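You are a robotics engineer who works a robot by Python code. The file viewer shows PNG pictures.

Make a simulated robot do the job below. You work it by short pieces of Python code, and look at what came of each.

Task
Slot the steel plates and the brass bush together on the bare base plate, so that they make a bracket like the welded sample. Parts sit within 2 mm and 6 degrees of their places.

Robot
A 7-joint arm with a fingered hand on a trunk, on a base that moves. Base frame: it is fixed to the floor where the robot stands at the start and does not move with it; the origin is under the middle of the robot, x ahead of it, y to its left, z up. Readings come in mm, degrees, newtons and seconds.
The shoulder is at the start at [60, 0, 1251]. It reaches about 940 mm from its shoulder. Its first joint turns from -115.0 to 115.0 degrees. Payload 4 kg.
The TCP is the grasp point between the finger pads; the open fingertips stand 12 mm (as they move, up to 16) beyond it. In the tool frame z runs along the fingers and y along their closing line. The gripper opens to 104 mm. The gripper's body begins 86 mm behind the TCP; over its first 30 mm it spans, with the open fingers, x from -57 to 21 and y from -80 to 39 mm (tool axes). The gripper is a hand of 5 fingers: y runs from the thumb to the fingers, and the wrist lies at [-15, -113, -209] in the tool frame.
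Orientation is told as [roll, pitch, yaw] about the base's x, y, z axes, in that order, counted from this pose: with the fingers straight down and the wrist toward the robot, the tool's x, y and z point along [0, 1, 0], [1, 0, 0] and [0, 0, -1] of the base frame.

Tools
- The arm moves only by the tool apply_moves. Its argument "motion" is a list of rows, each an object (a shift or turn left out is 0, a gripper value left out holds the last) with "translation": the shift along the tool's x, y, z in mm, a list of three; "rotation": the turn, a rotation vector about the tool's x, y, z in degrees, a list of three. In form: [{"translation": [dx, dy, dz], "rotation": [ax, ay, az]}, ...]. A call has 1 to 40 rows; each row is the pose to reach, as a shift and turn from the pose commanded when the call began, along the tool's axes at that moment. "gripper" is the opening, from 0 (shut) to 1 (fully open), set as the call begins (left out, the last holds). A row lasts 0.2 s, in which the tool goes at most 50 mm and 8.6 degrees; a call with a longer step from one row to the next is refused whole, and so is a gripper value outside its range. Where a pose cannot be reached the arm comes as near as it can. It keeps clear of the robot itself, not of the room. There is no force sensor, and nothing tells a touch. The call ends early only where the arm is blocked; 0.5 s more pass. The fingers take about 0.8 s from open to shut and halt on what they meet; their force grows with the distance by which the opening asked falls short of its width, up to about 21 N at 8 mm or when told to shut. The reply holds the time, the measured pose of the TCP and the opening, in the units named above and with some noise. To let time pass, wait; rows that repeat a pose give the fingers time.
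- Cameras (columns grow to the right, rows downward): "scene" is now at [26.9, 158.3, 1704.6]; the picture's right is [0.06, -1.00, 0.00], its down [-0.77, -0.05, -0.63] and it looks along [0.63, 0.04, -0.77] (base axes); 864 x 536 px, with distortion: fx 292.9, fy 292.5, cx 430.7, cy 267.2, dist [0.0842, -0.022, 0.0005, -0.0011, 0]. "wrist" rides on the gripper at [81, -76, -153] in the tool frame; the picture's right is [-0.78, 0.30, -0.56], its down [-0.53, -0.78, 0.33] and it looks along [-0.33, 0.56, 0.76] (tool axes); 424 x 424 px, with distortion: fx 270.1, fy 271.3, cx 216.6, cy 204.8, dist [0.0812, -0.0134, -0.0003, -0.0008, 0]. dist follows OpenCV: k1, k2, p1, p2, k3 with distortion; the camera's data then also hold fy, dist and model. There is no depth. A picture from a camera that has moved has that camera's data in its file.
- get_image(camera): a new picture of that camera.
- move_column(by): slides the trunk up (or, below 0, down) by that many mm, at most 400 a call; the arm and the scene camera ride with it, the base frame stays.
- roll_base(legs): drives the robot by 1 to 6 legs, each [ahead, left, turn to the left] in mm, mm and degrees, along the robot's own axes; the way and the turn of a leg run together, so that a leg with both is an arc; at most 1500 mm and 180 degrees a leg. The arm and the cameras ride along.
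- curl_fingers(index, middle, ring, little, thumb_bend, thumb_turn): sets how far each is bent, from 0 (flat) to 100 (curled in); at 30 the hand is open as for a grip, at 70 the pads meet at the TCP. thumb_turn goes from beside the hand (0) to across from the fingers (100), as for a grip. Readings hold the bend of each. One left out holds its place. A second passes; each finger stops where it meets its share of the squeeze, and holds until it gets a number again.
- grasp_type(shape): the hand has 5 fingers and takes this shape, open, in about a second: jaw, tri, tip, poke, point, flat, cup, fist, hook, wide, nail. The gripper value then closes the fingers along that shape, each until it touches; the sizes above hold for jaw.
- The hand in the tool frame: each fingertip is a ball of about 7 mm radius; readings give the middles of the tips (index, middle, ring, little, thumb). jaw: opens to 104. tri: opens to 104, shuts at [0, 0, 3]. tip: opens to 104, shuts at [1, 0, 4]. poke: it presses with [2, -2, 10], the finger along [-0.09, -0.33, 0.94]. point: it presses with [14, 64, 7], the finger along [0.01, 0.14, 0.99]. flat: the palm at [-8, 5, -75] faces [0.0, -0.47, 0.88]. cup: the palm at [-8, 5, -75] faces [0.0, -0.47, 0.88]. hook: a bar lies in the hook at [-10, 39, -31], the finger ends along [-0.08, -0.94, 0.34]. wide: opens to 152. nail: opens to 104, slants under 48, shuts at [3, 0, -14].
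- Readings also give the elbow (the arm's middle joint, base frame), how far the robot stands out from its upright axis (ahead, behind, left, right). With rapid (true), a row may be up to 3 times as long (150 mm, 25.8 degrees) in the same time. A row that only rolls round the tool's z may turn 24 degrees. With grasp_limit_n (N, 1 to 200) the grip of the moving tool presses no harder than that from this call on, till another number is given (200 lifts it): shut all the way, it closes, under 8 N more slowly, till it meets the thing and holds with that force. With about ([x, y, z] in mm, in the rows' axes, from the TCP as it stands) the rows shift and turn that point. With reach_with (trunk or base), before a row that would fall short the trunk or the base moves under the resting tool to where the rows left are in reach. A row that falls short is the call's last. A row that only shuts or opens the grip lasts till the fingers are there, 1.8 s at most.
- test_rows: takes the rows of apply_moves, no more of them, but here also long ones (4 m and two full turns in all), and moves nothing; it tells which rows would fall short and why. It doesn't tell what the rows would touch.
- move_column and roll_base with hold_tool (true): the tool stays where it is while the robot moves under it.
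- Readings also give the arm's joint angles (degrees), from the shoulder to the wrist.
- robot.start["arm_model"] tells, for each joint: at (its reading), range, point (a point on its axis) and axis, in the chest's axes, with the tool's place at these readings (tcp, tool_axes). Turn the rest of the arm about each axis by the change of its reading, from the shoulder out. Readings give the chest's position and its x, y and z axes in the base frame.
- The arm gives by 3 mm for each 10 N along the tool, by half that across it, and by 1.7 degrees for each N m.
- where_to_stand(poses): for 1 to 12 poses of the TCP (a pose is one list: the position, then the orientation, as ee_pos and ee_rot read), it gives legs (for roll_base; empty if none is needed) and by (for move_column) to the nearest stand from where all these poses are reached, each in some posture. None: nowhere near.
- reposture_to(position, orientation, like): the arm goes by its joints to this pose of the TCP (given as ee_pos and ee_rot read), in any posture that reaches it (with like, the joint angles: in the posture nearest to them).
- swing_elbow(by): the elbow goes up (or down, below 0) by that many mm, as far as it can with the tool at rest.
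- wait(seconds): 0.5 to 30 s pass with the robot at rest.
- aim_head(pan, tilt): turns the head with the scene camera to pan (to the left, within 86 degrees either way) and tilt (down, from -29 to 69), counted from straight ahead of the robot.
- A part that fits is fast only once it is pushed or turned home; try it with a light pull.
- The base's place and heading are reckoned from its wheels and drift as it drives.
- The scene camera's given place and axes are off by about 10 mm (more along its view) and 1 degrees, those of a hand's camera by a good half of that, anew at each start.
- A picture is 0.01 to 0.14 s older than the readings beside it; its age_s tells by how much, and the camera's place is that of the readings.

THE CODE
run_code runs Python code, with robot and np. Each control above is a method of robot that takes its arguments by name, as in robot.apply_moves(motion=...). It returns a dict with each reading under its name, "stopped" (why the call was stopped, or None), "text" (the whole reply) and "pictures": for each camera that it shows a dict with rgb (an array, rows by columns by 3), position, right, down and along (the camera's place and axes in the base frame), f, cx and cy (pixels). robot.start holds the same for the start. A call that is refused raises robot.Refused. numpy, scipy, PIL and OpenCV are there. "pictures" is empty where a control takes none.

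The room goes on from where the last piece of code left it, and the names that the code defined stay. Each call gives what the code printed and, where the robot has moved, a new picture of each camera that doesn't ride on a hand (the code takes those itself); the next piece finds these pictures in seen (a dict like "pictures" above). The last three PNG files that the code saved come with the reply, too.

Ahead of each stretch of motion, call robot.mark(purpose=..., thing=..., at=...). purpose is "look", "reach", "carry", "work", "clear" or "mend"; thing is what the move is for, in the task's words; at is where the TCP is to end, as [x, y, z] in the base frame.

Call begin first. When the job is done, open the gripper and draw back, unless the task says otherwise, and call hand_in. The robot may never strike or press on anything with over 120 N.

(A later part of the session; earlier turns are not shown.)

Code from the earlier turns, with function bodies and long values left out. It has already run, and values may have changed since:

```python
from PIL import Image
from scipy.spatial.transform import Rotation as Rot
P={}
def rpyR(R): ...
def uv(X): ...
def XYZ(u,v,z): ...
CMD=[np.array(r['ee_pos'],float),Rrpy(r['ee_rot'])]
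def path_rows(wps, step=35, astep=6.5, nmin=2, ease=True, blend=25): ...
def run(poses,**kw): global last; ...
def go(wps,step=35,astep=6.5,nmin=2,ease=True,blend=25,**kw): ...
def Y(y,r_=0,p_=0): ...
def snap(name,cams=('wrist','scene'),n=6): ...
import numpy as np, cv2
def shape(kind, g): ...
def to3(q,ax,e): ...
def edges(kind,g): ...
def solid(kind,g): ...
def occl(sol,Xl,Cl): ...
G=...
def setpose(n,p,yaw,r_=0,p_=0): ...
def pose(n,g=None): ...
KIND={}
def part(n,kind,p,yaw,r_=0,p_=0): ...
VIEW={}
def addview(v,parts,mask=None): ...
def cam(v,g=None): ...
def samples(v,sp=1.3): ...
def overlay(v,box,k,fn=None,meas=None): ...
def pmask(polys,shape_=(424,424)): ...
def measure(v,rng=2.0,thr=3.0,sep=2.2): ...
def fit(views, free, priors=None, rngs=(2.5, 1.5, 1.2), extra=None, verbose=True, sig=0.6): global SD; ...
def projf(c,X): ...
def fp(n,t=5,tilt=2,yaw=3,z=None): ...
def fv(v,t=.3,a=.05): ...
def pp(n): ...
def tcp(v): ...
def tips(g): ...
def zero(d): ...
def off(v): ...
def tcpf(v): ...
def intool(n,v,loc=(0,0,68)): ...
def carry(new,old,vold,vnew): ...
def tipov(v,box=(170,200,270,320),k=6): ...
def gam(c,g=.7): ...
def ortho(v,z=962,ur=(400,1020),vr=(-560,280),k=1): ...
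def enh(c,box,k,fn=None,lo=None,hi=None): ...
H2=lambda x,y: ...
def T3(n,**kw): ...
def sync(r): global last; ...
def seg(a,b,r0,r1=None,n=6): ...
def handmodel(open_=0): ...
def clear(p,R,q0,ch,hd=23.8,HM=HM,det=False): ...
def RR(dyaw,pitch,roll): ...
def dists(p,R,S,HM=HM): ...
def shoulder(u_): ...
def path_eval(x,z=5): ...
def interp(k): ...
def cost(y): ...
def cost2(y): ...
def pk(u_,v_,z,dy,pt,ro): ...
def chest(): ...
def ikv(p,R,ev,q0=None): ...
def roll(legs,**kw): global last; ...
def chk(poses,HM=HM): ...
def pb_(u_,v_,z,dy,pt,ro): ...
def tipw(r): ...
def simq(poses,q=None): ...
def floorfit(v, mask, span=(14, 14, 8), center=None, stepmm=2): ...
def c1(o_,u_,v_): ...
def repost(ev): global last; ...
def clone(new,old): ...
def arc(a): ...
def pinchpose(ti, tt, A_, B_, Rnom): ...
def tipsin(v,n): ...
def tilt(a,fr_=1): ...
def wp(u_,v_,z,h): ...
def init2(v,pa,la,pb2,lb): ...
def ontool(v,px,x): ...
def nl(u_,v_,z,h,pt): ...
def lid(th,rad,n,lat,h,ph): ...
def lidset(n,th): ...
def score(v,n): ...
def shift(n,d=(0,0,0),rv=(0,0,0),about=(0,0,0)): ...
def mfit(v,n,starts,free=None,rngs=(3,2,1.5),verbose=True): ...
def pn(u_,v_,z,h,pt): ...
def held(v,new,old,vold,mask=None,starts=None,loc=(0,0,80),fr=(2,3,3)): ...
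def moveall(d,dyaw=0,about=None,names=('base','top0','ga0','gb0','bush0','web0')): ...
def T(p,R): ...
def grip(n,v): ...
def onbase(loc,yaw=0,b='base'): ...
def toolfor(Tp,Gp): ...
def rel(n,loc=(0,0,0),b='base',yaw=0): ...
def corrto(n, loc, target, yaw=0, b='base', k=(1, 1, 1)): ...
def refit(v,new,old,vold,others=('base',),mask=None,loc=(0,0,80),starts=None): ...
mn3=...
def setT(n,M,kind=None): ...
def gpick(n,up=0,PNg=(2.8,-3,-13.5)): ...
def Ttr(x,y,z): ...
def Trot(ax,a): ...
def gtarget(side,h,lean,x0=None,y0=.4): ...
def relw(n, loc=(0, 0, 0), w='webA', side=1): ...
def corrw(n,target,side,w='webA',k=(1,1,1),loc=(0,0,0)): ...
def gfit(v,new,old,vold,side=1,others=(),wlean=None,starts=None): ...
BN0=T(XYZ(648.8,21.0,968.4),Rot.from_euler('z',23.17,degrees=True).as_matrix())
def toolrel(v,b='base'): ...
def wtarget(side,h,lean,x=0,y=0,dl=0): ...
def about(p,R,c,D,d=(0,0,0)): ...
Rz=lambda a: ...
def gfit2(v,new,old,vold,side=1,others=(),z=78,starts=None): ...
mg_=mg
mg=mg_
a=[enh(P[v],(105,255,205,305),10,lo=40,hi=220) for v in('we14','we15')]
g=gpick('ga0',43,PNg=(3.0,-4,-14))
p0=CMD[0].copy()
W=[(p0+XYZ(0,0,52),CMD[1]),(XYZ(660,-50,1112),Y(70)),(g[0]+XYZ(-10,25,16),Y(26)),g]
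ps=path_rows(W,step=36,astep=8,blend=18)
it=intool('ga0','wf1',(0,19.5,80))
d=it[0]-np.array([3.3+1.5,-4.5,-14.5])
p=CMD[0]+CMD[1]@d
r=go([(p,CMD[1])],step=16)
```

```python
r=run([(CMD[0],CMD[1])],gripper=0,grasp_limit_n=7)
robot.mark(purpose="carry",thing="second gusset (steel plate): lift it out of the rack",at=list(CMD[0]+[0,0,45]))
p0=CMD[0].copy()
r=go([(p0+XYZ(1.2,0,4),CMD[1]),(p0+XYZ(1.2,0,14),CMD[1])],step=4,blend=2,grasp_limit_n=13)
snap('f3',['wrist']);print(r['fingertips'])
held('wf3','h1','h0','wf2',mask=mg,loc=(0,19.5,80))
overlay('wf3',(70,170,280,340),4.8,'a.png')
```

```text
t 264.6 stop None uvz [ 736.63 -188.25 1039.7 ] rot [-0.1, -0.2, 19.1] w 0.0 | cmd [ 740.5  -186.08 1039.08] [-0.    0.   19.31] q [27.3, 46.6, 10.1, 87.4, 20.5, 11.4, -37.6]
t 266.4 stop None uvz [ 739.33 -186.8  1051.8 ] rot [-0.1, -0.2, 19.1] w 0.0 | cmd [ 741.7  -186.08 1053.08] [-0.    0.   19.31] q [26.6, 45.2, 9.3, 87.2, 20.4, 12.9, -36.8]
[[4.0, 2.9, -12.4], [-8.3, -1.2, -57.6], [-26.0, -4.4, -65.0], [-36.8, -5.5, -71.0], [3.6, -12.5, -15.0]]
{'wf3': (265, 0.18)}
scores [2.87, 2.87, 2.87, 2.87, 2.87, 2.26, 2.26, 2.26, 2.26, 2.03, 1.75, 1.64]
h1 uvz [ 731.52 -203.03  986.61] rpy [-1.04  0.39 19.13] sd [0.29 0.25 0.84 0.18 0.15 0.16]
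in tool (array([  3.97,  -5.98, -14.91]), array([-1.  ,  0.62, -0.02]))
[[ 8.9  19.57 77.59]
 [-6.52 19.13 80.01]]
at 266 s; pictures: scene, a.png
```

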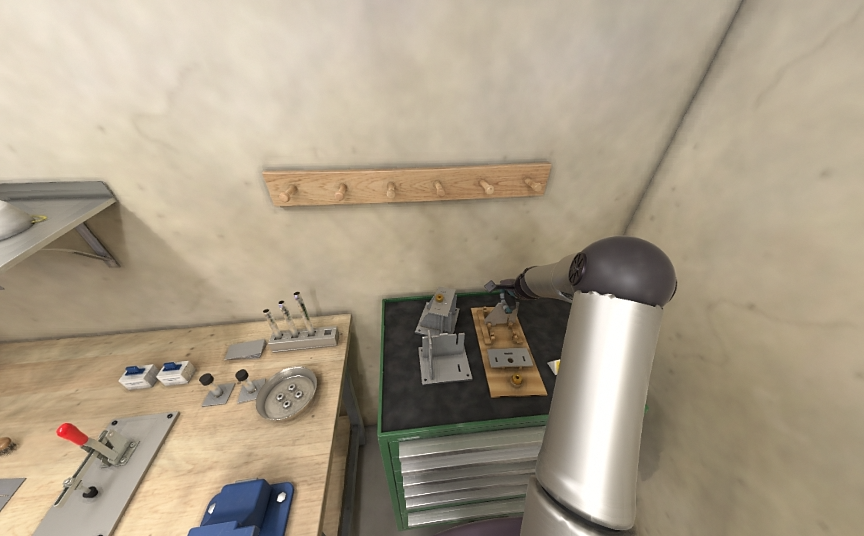

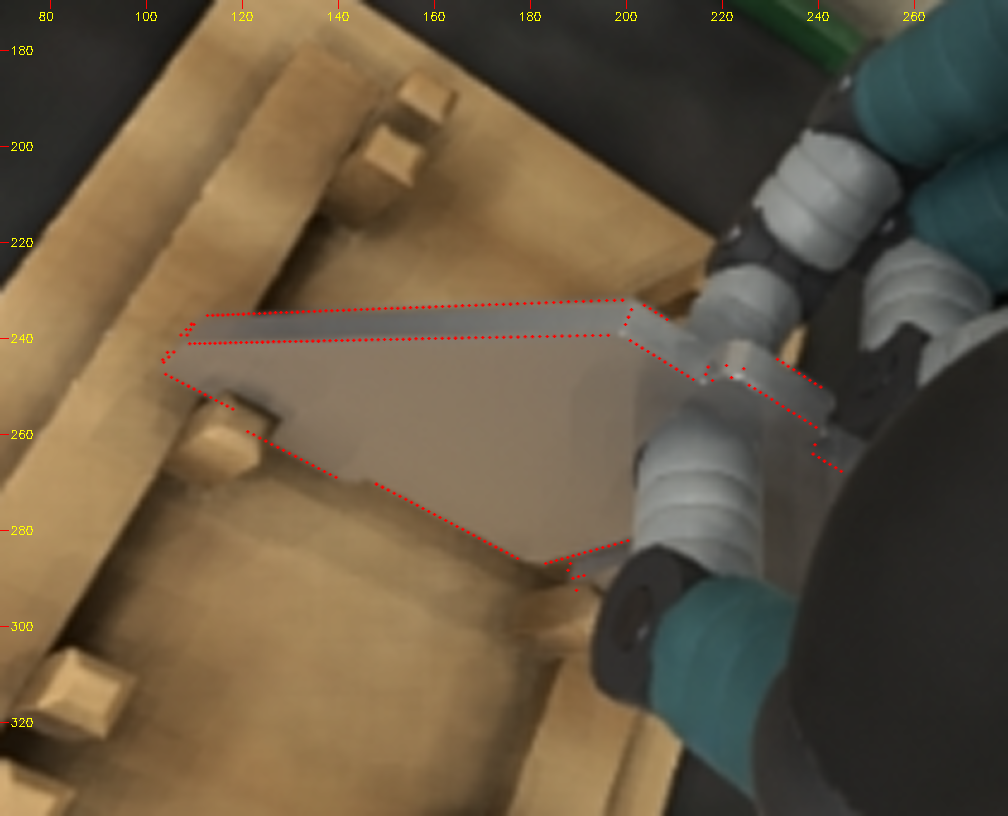

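```python
clone('h1p','h1');shift('h1p',(0,0,0),(0,4.6,5.0),(0,19.5,80));Gg=grip('h1p','wf3')
OFF=XYZ(2.9,-1.2,-.7)
gh=toolfor(wtarget(-1,101,0),Gg);gh=(gh[0]+OFF,gh[1]);print(uv(gh[0]),rpyR(gh[1]))
p0=CMD[0].copy()
W=[(p0+[0,0,45],CMD[1]),(XYZ(695,-160,1150),Y(45)),(XYZ(645,-70,1165),Y(92,0,-3)),gh]
ps=path_rows(W,step=24,astep=6.5,blend=18);print(len(ps),simq(ps)[0])
print([ (uv((T(p,R)@Gg@[0,50,-7,1])[:3])).round(0).tolist() for p,R in ps[::2]])
robot.mark(purpose="carry",thing="second gusset (steel plate) into the web's right slot",at=list(toolfor(wtarget(-1,0,0),Gg)[0]))
r=run(ps)
snap('f4',['wrist','scene']);print(r['fingertips'])
setT('base',BN0);setT('webA',BN0@Ttr(0,0,.4)@Trot('z',180));setT('gL',BN0@Ttr(0,40,.2)@Trot('z',90))
held('wf4','h2','h1p','wf3',mask=mg,loc=(0,19.5,80),starts=[((0,0,0),(c_,a,b),(0,19.5,80)) for c_ in(-1.5,1.5) for a in(-3,0,2) for b in(-3,0,2)])
VIEW['wf4']['parts']=['h2','webA','base','gL']
overlay('wf4',(0,130,300,424),3.4,'a.png')
```

```text
[ 636.29  -13.04 1134.31] [  1.2   -5.22 108.17]
21 [ 43.   46.4  44.4  84.5  13.   63.  -99.2]
[[728.0, -152.0, 983.0], [728.0, -152.0, 1002.0], [715.0, -149.0, 1037.0], [686.0, -140.0, 1062.0], [661.0, -129.0, 1079.0], [645.0, -111.0, 1083.0], [629.0, -94.0, 1087.0], [615.0, -77.0, 1091.0], [606.0, -49.0, 1080.0], [603.0, -27.0, 1066.0], [601.0, -20.0, 1062.0]]
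t 270.9 stop None uvz [ 633.59  -14.44 1134.9 ] rot [1.0, -5.4, 108.0] w 0.0 | cmd [ 636.29  -13.04 1134.31] [  1.2   -5.22 108.17] q [42.1, 44.9, 41.9, 85.2, 15.8, 63.1, -101.3]
[[4.0, 2.9, -12.4], [-8.3, -1.2, -57.6], [-26.0, -4.4, -65.0], [-36.8, -5.5, -71.0], [3.6, -12.5, -15.0]]
{'wf4': (263, 0.13)}
scores [3.78, 3.77, 3.77, 3.77, 3.77, 3.73, 3.72, 3.72, 3.07, 2.35, 2.28, 2.26, 2.24, 2.0, 1.9, 1.9, 1.78, 1.77]
h2 uvz [ 649.56  -21.1  1069.14] rpy [ -0.96  -1.09 108.95] sd [0.19 0.3  0.77 0.19 0.15 0.14]
in tool (array([  3.66,  -5.2 , -13.97]), array([-1.78,  4.39,  0.75]))
[[ 8.2  19.76 79.06]
 [-7.36 19.52 80.47]]
at 271 s; pictures: scene, a.png
```

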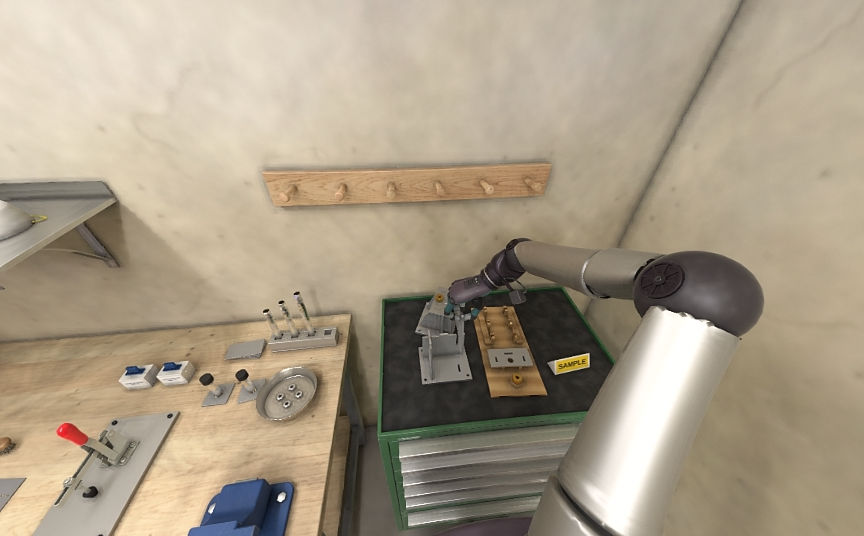

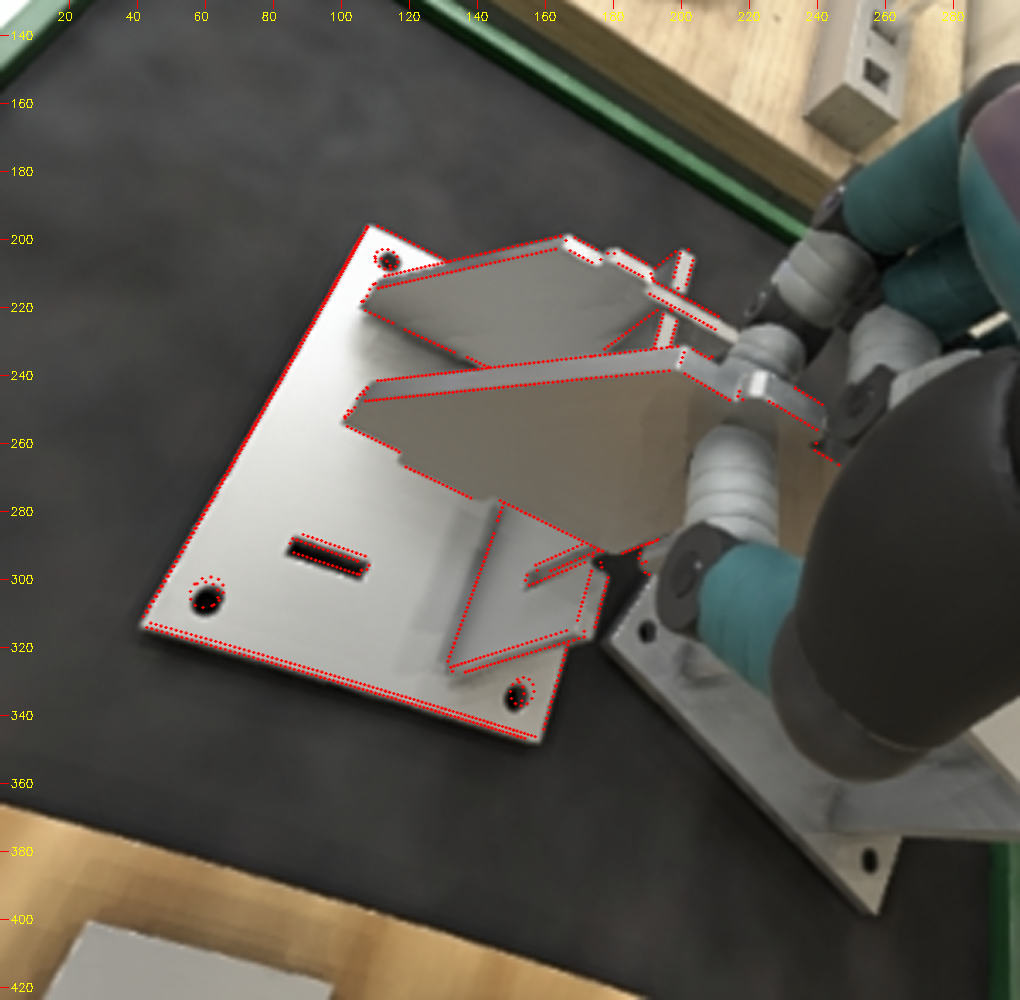

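```python
AREL={'webA':Ttr(0,0,.3)@Trot('z',180),'gL':Ttr(0,40,.2)@Trot('z',90)}
def afit(v,new=None,mask=None,free_parts=True,side=-1,zs=.7):
    VIEW[v]['parts']=([new] if new else [])+['base']+list(AREL);VIEW[v]['mask']=mg if mask is None else mask
    setT('base',BN0);G['base.rx']=G['base.ry']=0
    def tie(): 
        for n,M in AREL.items(): setT(n,T(*pose('base'))@M)
    tie();fit([v],fp('base',2,0,.7,z=zs),rngs=(4,3,2),verbose=False);tie()
    def ex(g):
        Bi=np.linalg.inv(T(*pose('base',g)));o=[]
        for n,M in AREL.items():
            D=np.linalg.inv(M)@Bi@T(*pose(n,g));o+=list(D[:3,3]/np.array([.35,.35,.3]))+list(Rot.from_matrix(D[:3,:3]).as_rotvec(degrees=True)/.6)
        return o+[(g['base.z']-968.3)/zs]
    fr={**fp('base',5,0,2)}
    for n in AREL: fr.update(fp(n,5,3,3))
    if new: fr.update(fp(new,2,2,2))
    fit([v],fr,rngs=(3,2,1.5,1.2),extra=ex);pp('base')
    for n in AREL: print(n,rel(n,yaw=180 if n=='webA' else 90))
    if new and KIND[new]=='gus': print('gusset in web',relw(new,side=side),'slot end',relw(new,(0,0,45),side=side)[0]);print('tab in base',rel(new,(0,48.5,-7),yaw=90)[0]-[-48.5,40*side,0],rel(new,yaw=90))
    print('cmd-true',uv(P[v]['cmd'][0]-toolrel(v)[:3,3]))
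afit('wf4','h2')
overlay('wf4',(80,190,250,360),6,'a.png')
```

```text
{'wf4': (830, 0.13)}
base uvz [649.15  19.52 968.44] rpy [ 0.    0.   23.01] sd [0.07 0.15 0.31 0.   0.   0.07]
webA (array([0.23, 0.32, 0.3 ]), array([ 0.05, -0.17,  0.09]))
gL (array([-0.05, 39.97,  0.19]), array([-0.29, -0.14, -0.67]))
gusset in web (array([  0.75,  -0.86, 100.51]), array([ 1.06, -0.86, -4.15])) slot end [  0.02  -1.64 145.5 ]
tab in base [ 1.02  2.94 92.92] (array([  0.76, -40.62, 100.78]), array([ 1.12, -1.02, -4.07]))
cmd-true [ 3.84  0.33 -0.96]
at 271 s; pictures: a.png
```

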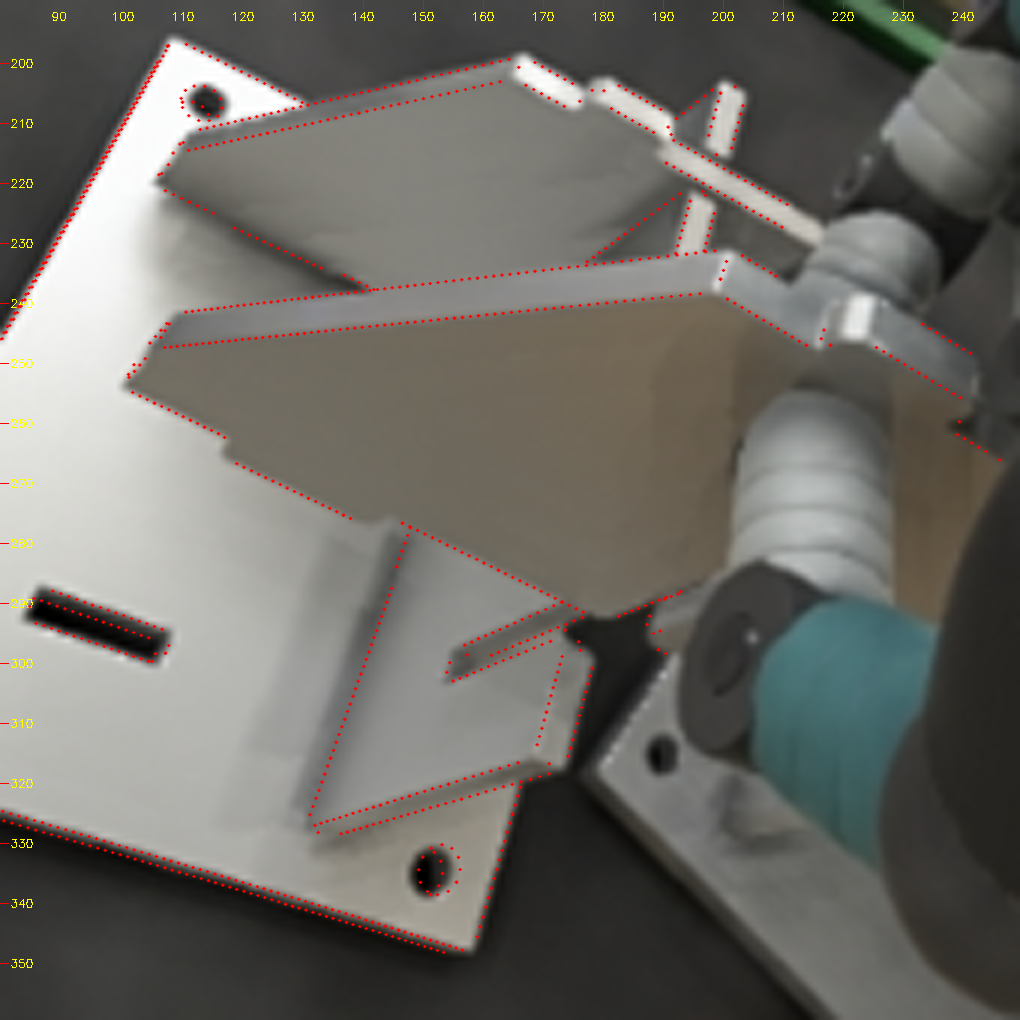

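```python
g1_=corrw('h2',(0,-.4,92),-1,k=(1.2,1.2,.95));g2_=corrw('h2',(0,-.6,48.5),-1,k=(1.2,1.2,.95))
ps=path_rows([g1_],step=4,astep=2,nmin=2,ease=False)
p0,R0c=CMD[0].copy(),CMD[1].copy();CMD[0],CMD[1]=g1_;ps+=path_rows([g2_],step=9);CMD[0],CMD[1]=p0,R0c
r=run(ps)
snap('f5',['wrist']);print(r['fingertips'])
def hfit(v,new,old,vold,z=80):
    held(v,new,old,vold,mask=mg,loc=(0,19.5,z),starts=[((0,0,0),(c_,a,b),(0,19.5,z)) for c_ in(-1.5,1.5) for a in(-1,1.5) for b in(-1,2)]);afit(v,new)
hfit('wf5','h3','h2','wf4')
overlay('wf5',(80,190,270,380),5.4,'a.png')
```

```text
t 273.4 stop None uvz [ 633.34  -13.02 1082.4 ] rot [2.2, -4.0, 112.1] w 0.0 | cmd [ 636.35  -12.21 1082.37] [  2.21  -3.91 112.01] q [39.0, 51.1, 39.8, 83.8, 11.9, 61.7, -103.9]
[[4.0, 2.9, -12.4], [-8.3, -1.2, -57.6], [-26.0, -4.4, -65.0], [-36.8, -5.5, -71.0], [3.6, -12.5, -15.0]]
{'wf5': (252, 0.11)}
scores [3.75, 3.75, 3.75, 3.75, 3.75, 3.75, 3.75, 3.74]
h3 uvz [ 651.23  -19.6  1017.44] rpy [ -0.47   0.16 112.89] sd [0.18 0.29 0.8  0.21 0.15 0.16]
in tool (array([  4.04,  -5.45, -14.33]), array([-2.4 ,  4.22,  0.72]))
[[ 8.47 19.41 78.68]
 [-7.09 19.14 80.13]]
{'wf5': (822, 0.1)}
base uvz [651.39  18.31 968.32] rpy [ 0.    0.   23.01] sd [0.06 0.11 0.26 0.   0.   0.05]
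webA (array([0.16, 0.29, 0.37]), array([-0.26,  0.22, -0.23]))
gL (array([-0.09, 39.9 ,  0.18]), array([-0.52, -0.28, -0.58]))
gusset in web (array([-0.03,  1.69, 48.32]), array([ 0.06, -0.65,  0.14])) slot end [-0.54  1.64 93.32]
tab in base [ 0.22  2.25 41.51] (array([  0.17, -37.8 ,  48.87]), array([-0.2 , -0.42, -0.08]))
cmd-true [ 4.07 -2.06 -0.95]
at 273 s; pictures: scene, a.png
```

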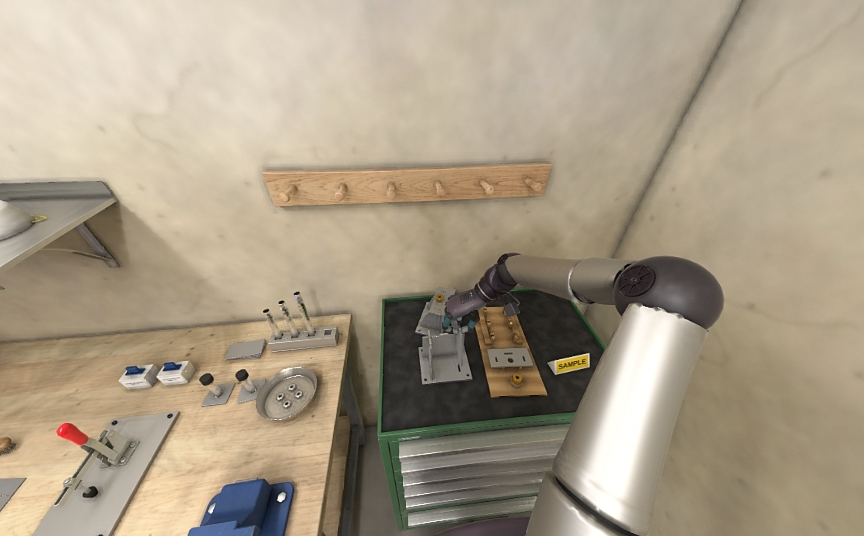

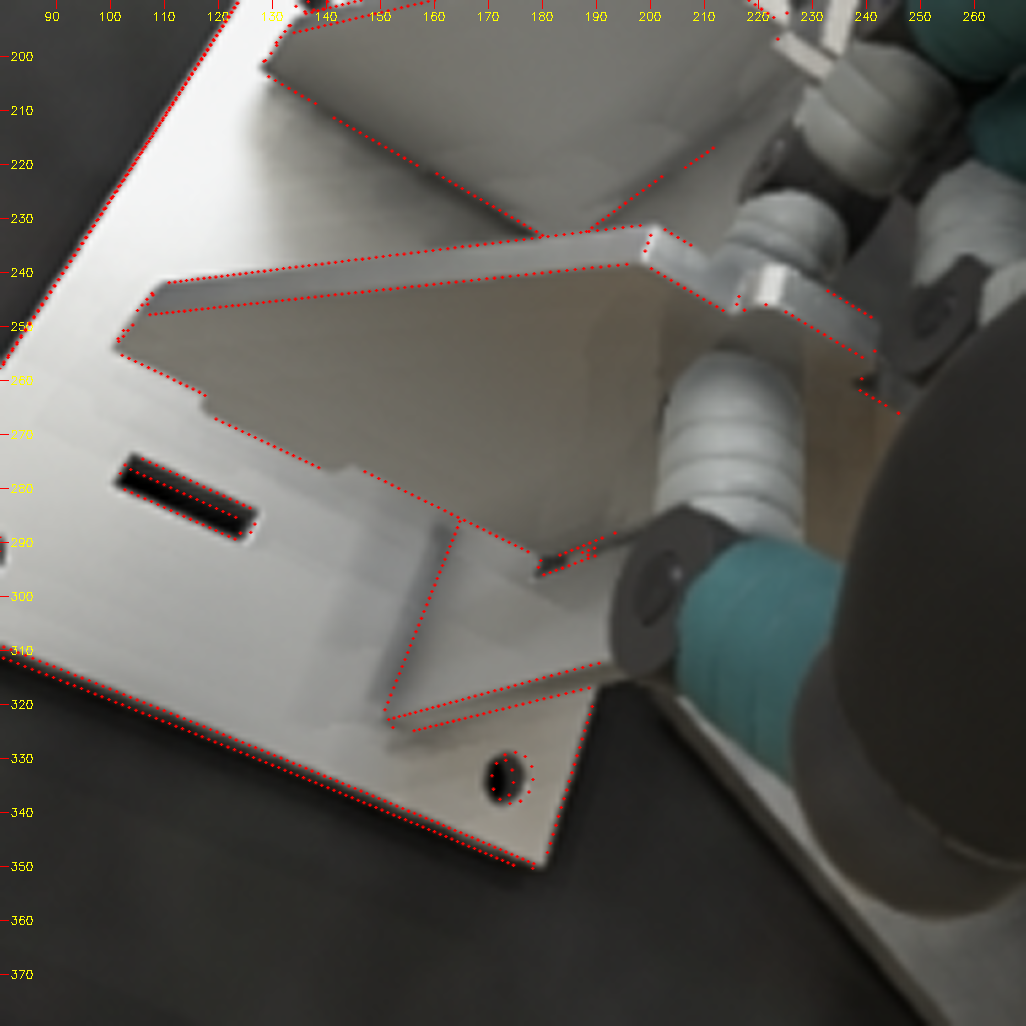

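```python
g=corrw('h3',(0,-.3,46.5),-1,k=(0,1.0,0))
r=go([g],step=2,astep=1.5)
snap('f6',['wrist']);print(r['fingertips'])
hfit('wf6','h4','h3','wf5')
overlay('wf6',(140,250,230,330),10,'a.png')
```

```text
t 274.1 stop None uvz [ 634.64  -14.79 1080.1 ] rot [2.7, -3.7, 111.8] w 0.0 | cmd [ 637.09  -14.22 1080.72] [  2.86  -3.91 111.97] q [38.6, 51.5, 39.4, 83.0, 11.4, 62.2, -103.4]
[[4.0, 2.9, -12.4], [-8.3, -1.2, -57.6], [-26.0, -4.4, -65.0], [-36.8, -5.5, -71.0], [3.6, -12.5, -15.0]]
{'wf6': (257, 0.14)}
scores [3.81, 3.81, 3.8, 3.8, 3.8, 3.8, 3.8, 3.79]
h4 uvz [ 649.99  -21.06 1014.41] rpy [  0.62   0.37 112.86] sd [0.2  0.29 0.86 0.22 0.16 0.16]
in tool (array([  3.81,  -5.18, -13.79]), array([-2.  ,  4.03,  0.7 ]))
[[ 8.16 19.62 79.19]
 [-7.39 19.36 80.69]]
{'wf6': (847, 0.1)}
base uvz [649.26  18.8  967.92] rpy [ 0.    0.   23.03] sd [0.06 0.11 0.26 0.   0.   0.05]
webA (array([-0.07,  0.16,  0.29]), array([-0.03,  0.14, -0.09]))
gL (array([ 0.04, 39.84,  0.16]), array([-0.55, -0.14, -0.6 ]))
gusset in web (array([ 0.99,  0.25, 45.47]), array([-0.44,  0.69,  0.02])) slot end [ 1.53  0.6  90.46]
tab in base [ 0.87  0.43 39.48] (array([  0.97, -39.56,  45.78]), array([-0.47,  0.83, -0.06]))
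cmd-true [ 2.79 -2.03 -0.78]
at 274 s; pictures: scene, a.png
```

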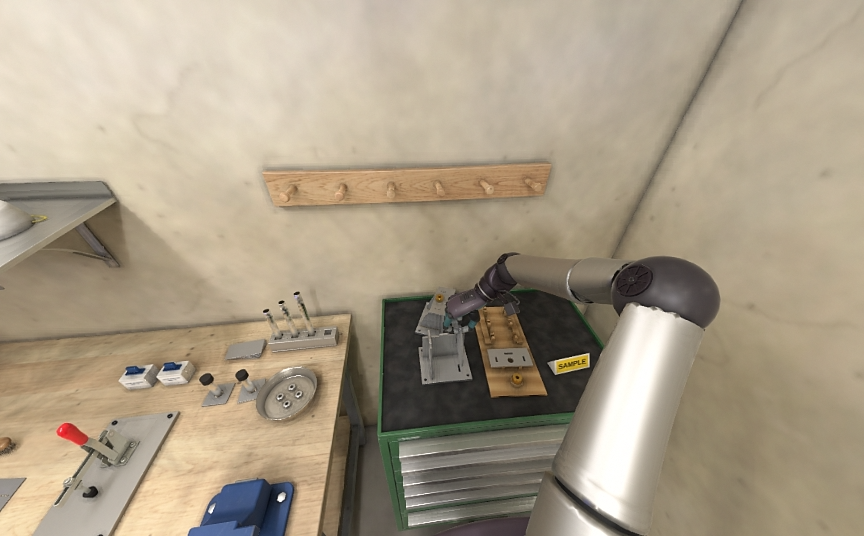

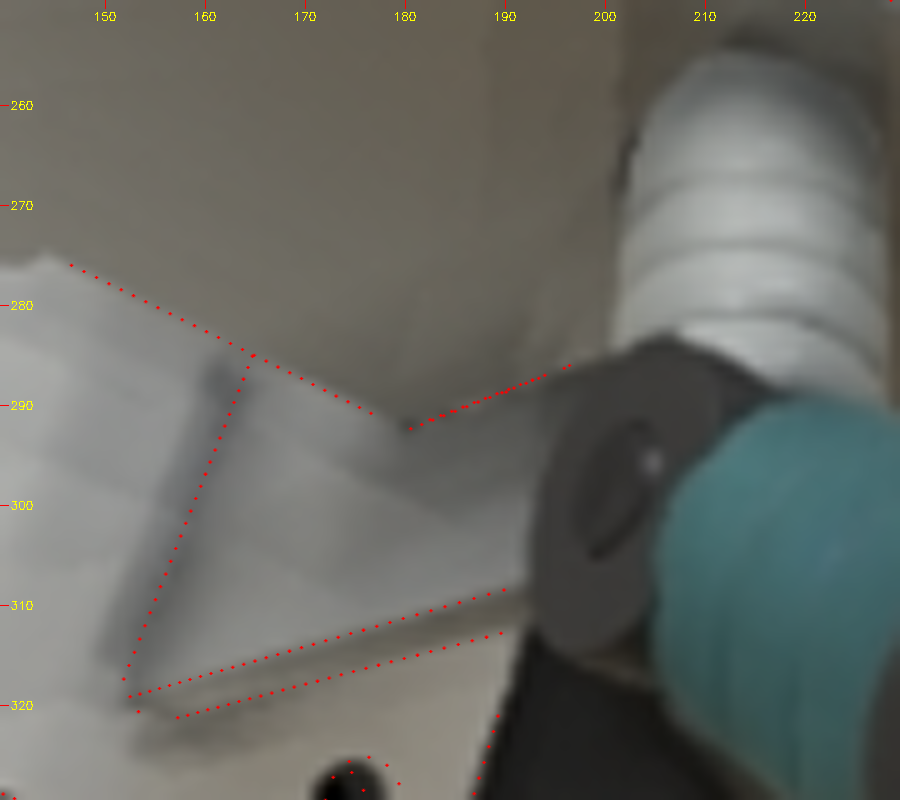

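```python
g1_=corrw('h4',(-.1,0,45.2),-1,k=(.5,.6,0));g2_=corrw('h4',(-.1,0,37.5),-1,k=(.5,.6,0))
ps=[g1_,g1_]
p0,R0c=CMD[0].copy(),CMD[1].copy();CMD[0],CMD[1]=g1_;ps=[g1_]+path_rows([g2_],step=2.5);CMD[0],CMD[1]=p0,R0c
r=run(ps)
snap('f7',['wrist']);print(r['fingertips'])
hfit('wf7','h5','h4','wf6')
overlay('wf7',(80,190,270,380),5.4,'a.png')
```

```text
t 275.7 stop None uvz [ 631.88  -15.88 1072.3 ] rot [2.4, -4.0, 112.0] w 0.0 | cmd [ 635.49  -14.72 1072.68] [  2.45  -4.13 112.  ] q [39.1, 52.2, 39.4, 83.8, 11.5, 61.2, -104.5]
[[4.0, 2.9, -12.4], [-8.3, -1.2, -57.6], [-26.0, -4.4, -65.0], [-36.8, -5.5, -71.0], [3.6, -12.5, -15.0]]
{'wf7': (250, 0.12)}
scores [3.72, 3.71, 3.7, 3.7, 3.69, 3.11, 3.09, 2.47]
h5 uvz [ 650.75  -20.11 1005.04] rpy [ -1.38  -0.7  114.62] sd [0.18 0.29 0.82 0.2  0.15 0.15]
in tool (array([  3.74,  -5.01, -12.94]), array([-3.55,  3.51,  2.57]))
[[ 7.93 19.41 79.94]
 [-7.61 19.6  81.6 ]]
{'wf7': (812, 0.1)}
base uvz [650.53  18.75 967.58] rpy [ 0.    0.   22.89] sd [0.06 0.12 0.31 0.   0.   0.05]
webA (array([-0.1 ,  0.14,  0.28]), array([ 0.09,  0.15, -0.34]))
gL (array([-0.09, 39.97,  0.17]), array([-0.34, -0.2 , -0.58]))
gusset in web (array([ 0.95,  1.04, 37.27]), array([ 0.61, -1.63,  2.  ])) slot end [-0.32  0.52 82.25]
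tab in base [ 0.93 -0.2  29.24] (array([  0.71, -38.89,  37.49]), array([ 0.7 , -1.49,  1.66]))
cmd-true [ 4.34 -1.22  0.02]
at 276 s; pictures: scene, a.png
```

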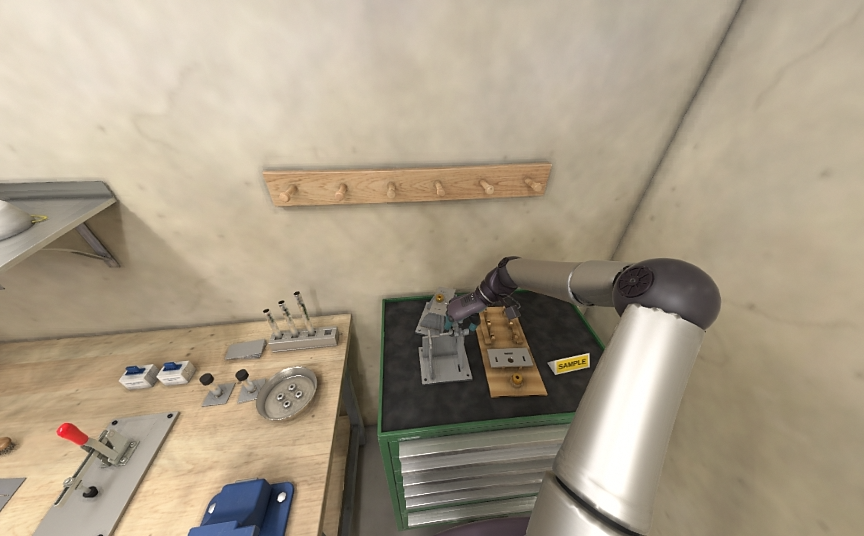

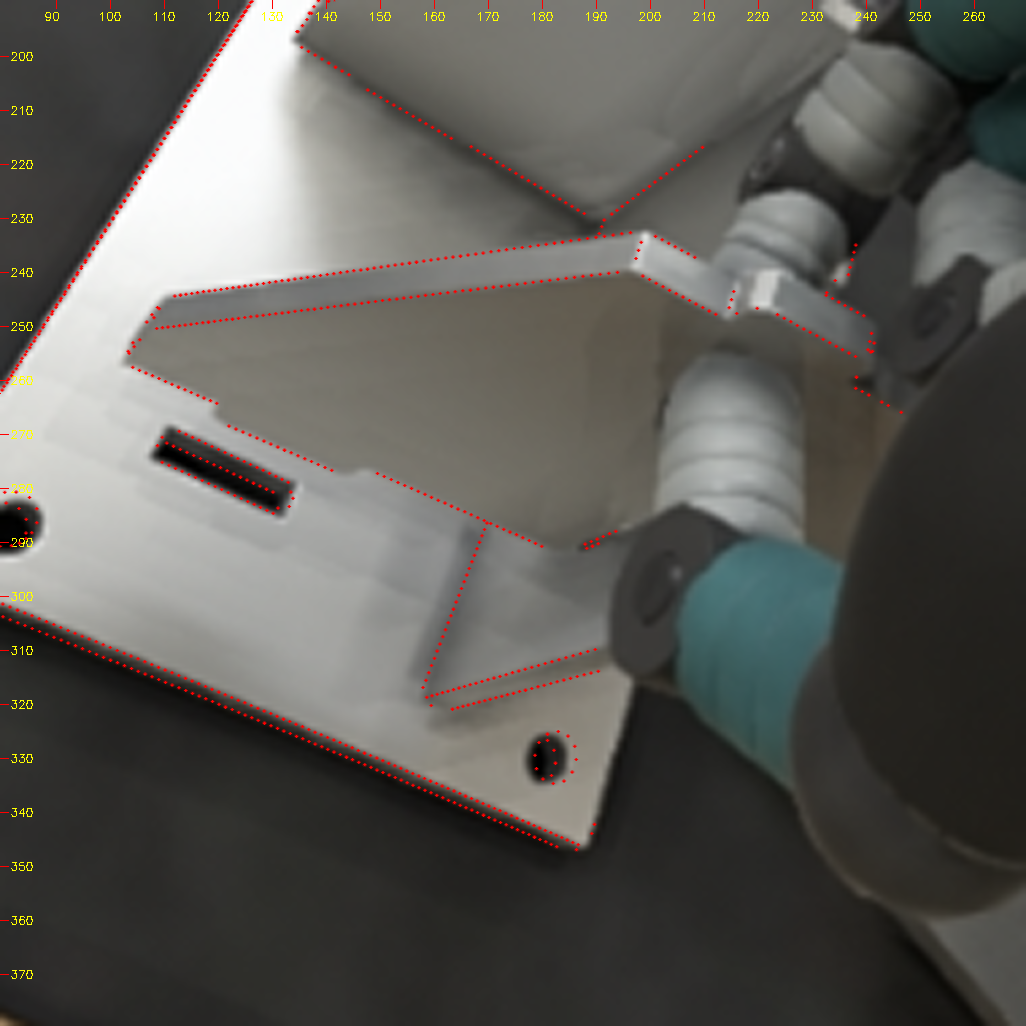

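```python
g1_=corrw('h5',(0.2,.4,33),-1,k=(.7,.7,.8));g2_=corrw('h5',(0.2,.3,9.5),-1,k=(.7,.7,.8))
r=go([g1_,g2_],step=5,astep=2,blend=1.5)
snap('f8',['wrist']);print(r['fingertips'])
hfit('wf8','h6','h5','wf7')
overlay('wf8',(90,230,210,310),8.5,'a.png')
```

```text
t 277.7 stop None uvz [ 633.71  -14.93 1043.6 ] rot [3.4, -3.7, 110.2] w 0.0 | cmd [ 636.18  -14.49 1045.16] [  3.58  -3.66 110.32] q [38.1, 55.1, 38.1, 83.7, 10.9, 58.5, -104.0]
[[4.0, 2.9, -12.4], [-8.3, -1.2, -57.6], [-26.0, -4.4, -65.0], [-36.8, -5.5, -71.0], [3.6, -12.5, -15.0]]
{'wf8': (246, 0.15)}
scores [3.5, 3.49, 3.49, 3.49, 3.49, 3.49, 3.49, 3.46]
h6 uvz [650.51 -21.52 979.1 ] rpy [ -0.52   0.29 112.7 ] sd [0.23 0.35 1.03 0.27 0.19 0.23]
in tool (array([  3.77,  -5.28, -13.37]), array([-3.87,  4.14,  2.16]))
[[ 8.24 19.45 79.62]
 [-7.32 19.53 81.11]]
{'wf8': (873, 0.11)}
base uvz [650.05  20.87 967.55] rpy [ 0.    0.   22.97] sd [0.05 0.09 0.36 0.   0.   0.04]
webA (array([ 0.63, -0.69,  0.32]), array([1.01, 0.05, 0.67]))
gL (array([-0.14, 39.57,  0.  ]), array([ 0.01,  0.19, -0.12]))
gusset in web (array([-0.3 , -1.45, 11.77]), array([-1.34, -0.5 , -0.92])) slot end [-0.68 -0.39 56.75]
tab in base [ 0.88 -2.16  3.99] (array([  0.82, -42.34,  11.35]), array([-0.33, -0.43, -0.26]))
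cmd-true [ 3.72  0.3  -1.4 ]
at 278 s; pictures: scene, a.png
```

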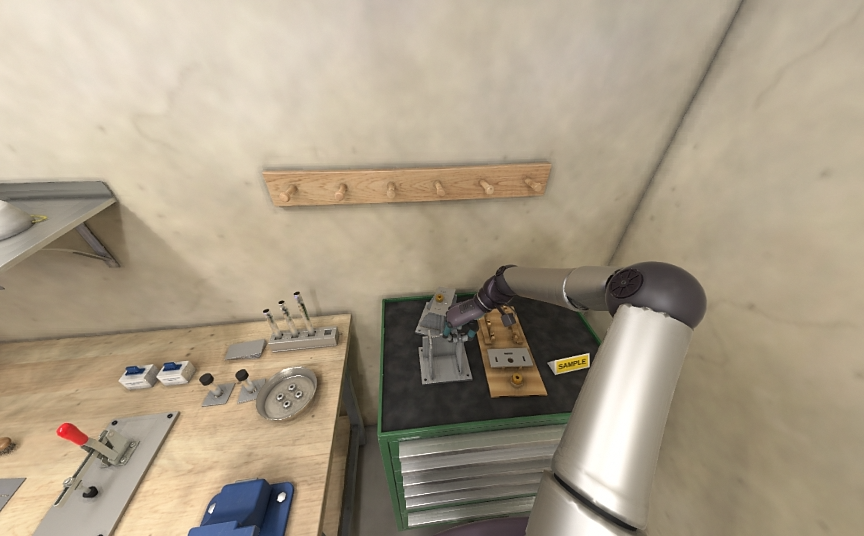

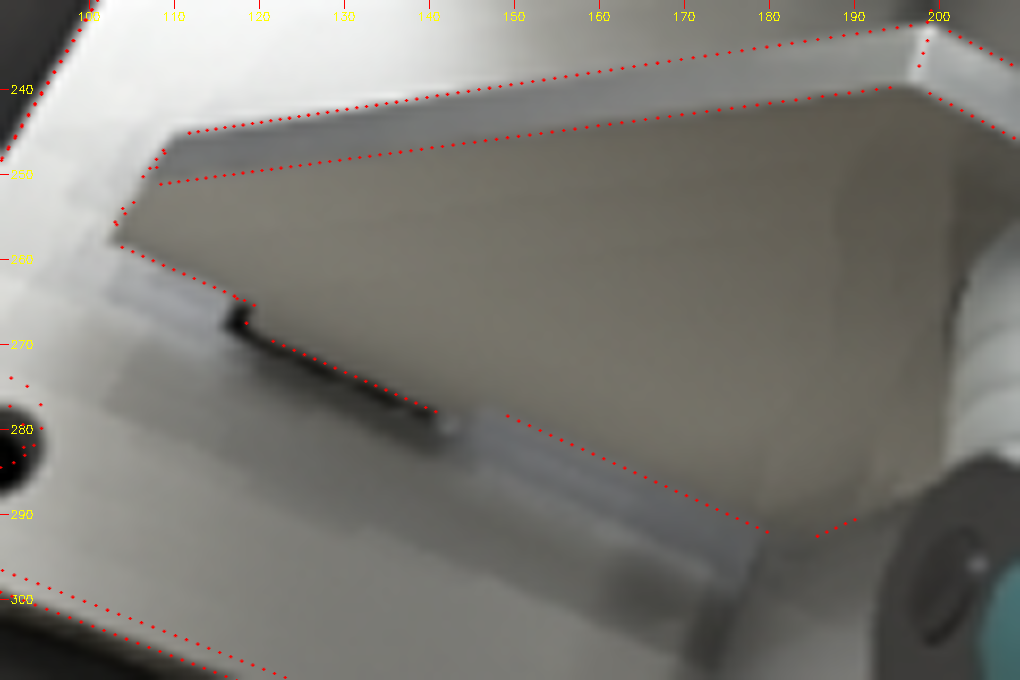

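```python
def afit(v,new=None,mask=None,side=-1,zs=.7,off=(3.6,-1.5,-.7),shifts=((0,0),(0,-1.5),(0,1.5),(1.5,0),(-1.5,0))):
    VIEW[v]['parts']=([new] if new else [])+['base']+list(AREL);VIEW[v]['mask']=mg if mask is None else mask
    def tie(): 
        for n,M in AREL.items(): setT(n,T(*pose('base'))@M)
    d0=tcpf(v)[0]-(P[v]['cmd'][0]-XYZ(*off));res=[]
    for s in shifts:
        setT('base',Ttr(*(d0+XYZ(s[0],s[1],0)))@BN0);G['base.rz']=23.0;tie();fit([v],fp('base',2,0,.7,z=zs),rngs=(2,1.5),verbose=False);tie();res.append((score(v,'base'),T(*pose('base'))))
    res.sort(key=lambda x:-x[0]);print([(round(s,2),uv(M[:3,3]).round(1).tolist()) for s,M in res]);setT('base',res[0][1]);tie();z0=968.4+d0[2]
    def ex(g):
        Bi=np.linalg.inv(T(*pose('base',g)));o=[]
        for n,M in AREL.items():
            D=np.linalg.inv(M)@Bi@T(*pose(n,g));o+=list(D[:3,3]/np.array([.35,.35,.3]))+list(Rot.from_matrix(D[:3,:3]).as_rotvec(degrees=True)/.6)
        return o+[(g['base.z']-z0)/zs]
    fr={**fp('base',5,0,2)}
    for n in AREL: fr.update(fp(n,5,3,3))
    if new: fr.update(fp(new,2,2,2))
    fit([v],fr,rngs=(2,1.5,1.2),extra=ex);pp('base')
    for n in AREL: print(n,rel(n,yaw=180 if n=='webA' else 90))
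    if new and KIND[new]=='gus': print('gusset in web',relw(new,side=side),'slot end',relw(new,(0,0,45),side=side)[0]);print('tab in base',rel(new,(0,48.5,-7),yaw=90)[0]-[-48.5,40*side,0],rel(new,yaw=90))
    print('cmd-true',uv(P[v]['cmd'][0]-toolrel(v)[:3,3]))
afit('wf8','h6')
overlay('wf8',(70,220,210,350),7.5,'a.png')
```

```text
[(4.66, [650.0, 19.1, 968.8]), (4.65, [650.0, 19.1, 968.8]), (4.65, [650.0, 19.1, 968.8]), (4.06, [650.0, 20.9, 967.4]), (3.97, [650.0, 17.7, 969.0])]
{'wf8': (884, 0.09)}
base uvz [650.02  19.08 968.72] rpy [ 0.    0.   22.98] sd [0.04 0.07 0.27 0.   0.   0.04]
webA (array([ 0.26, -0.11,  0.31]), array([-0.04, -0.1 , -0.06]))
gL (array([-0.14, 40.08,  0.21]), array([ 0.24, -0.03, -0.57]))
gusset in web (array([ 0.64, -0.47,  9.78]), array([-0.31, -0.32, -0.25])) slot end [ 0.39 -0.23 54.78]
tab in base [ 0.89 -0.36  2.77] (array([  0.84, -40.57,  10.12]), array([-0.36, -0.41, -0.31]))
cmd-true [ 3.71 -1.5  -0.24]
at 278 s; pictures: a.png
```

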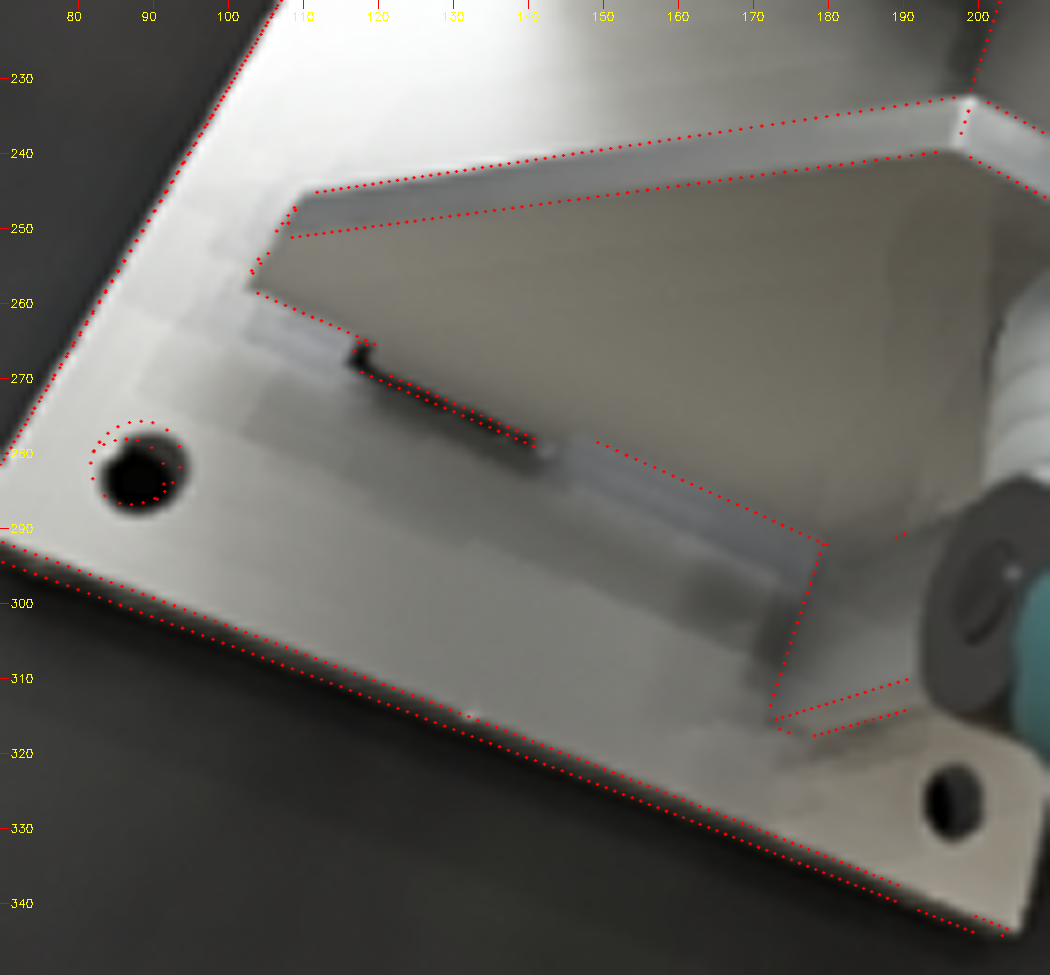

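```python
robot.mark(purpose="work",thing="second gusset: seat it in the base plate's slot",at=list(CMD[0]-[0,0,8]))
c=pose('h6')[0];D=Rot.from_rotvec(np.radians(.5)*(XYZ(0,1,0)-XYZ(0,0,0))).as_matrix()
g1_=about(CMD[0],CMD[1],c,D,XYZ(-.6,.25,-1.5));g2_=about(CMD[0],CMD[1],c,D,XYZ(-.6,.25,-8))
r=go([g1_,g2_],step=2.5,astep=1,blend=.5)
snap('f9',['wrist']);print(r['fingertips'])
hfit('wf9','h7','h6','wf8')
a=[enh(P[v],(95,250,195,305),10,lo=40,hi=220) for v in('wf8','wf9')];Image.fromarray(np.vstack(a)).save('a.png')
```

```text
t 278.8 stop None uvz [ 633.58  -14.22 1040.9 ] rot [4.0, -4.0, 110.3] w 0.0 | cmd [ 636.16  -14.24 1037.28] [  4.08  -3.63 110.29] q [37.9, 56.0, 37.9, 83.1, 10.8, 58.8, -104.1]
[[4.0, 2.9, -12.4], [-8.3, -1.2, -57.6], [-26.0, -4.4, -65.0], [-36.8, -5.5, -71.0], [3.6, -12.5, -15.0]]
{'wf9': (243, 0.17)}
scores [3.43, 3.42, 3.41, 3.41, 3.4, 3.28, 3.15, 3.13]
h7 uvz [651.47 -21.81 975.15] rpy [ -0.31  -0.04 113.02] sd [0.26 0.41 1.15 0.29 0.2  0.26]
in tool (array([  3.79,  -5.17, -13.08]), array([-3.96,  4.06,  2.49]))
[[ 8.1  19.36 79.89]
 [-7.45 19.53 81.41]]
[(4.67, [651.0, 17.6, 971.9]), (4.67, [651.0, 17.6, 971.9]), (4.67, [651.0, 17.7, 971.7]), (4.65, [651.0, 17.9, 970.5]), (3.91, [651.0, 19.3, 971.8])]
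{'wf9': (976, 0.1)}
base uvz [650.98  18.03 969.95] rpy [ 0.    0.   22.96] sd [0.04 0.07 0.3  0.   0.   0.04]
webA (array([0.08, 0.04, 0.27]), array([ 0.17, -0.04,  0.07]))
gL (array([-0.1 , 39.86,  0.09]), array([ 0.29, -0.24, -0.64]))
gusset in web (array([ 0.71, -0.26,  4.82]), array([-0.37, -0.16, -0.3 ])) slot end [ 0.59  0.03 49.82]
tab in base [ 0.87 -0.07 -2.19] (array([  0.84, -40.24,   4.97]), array([-0.19, -0.2 , -0.23]))
cmd-true [ 3.42 -1.35 -3.29]
at 279 s; pictures: scene, a.png
```

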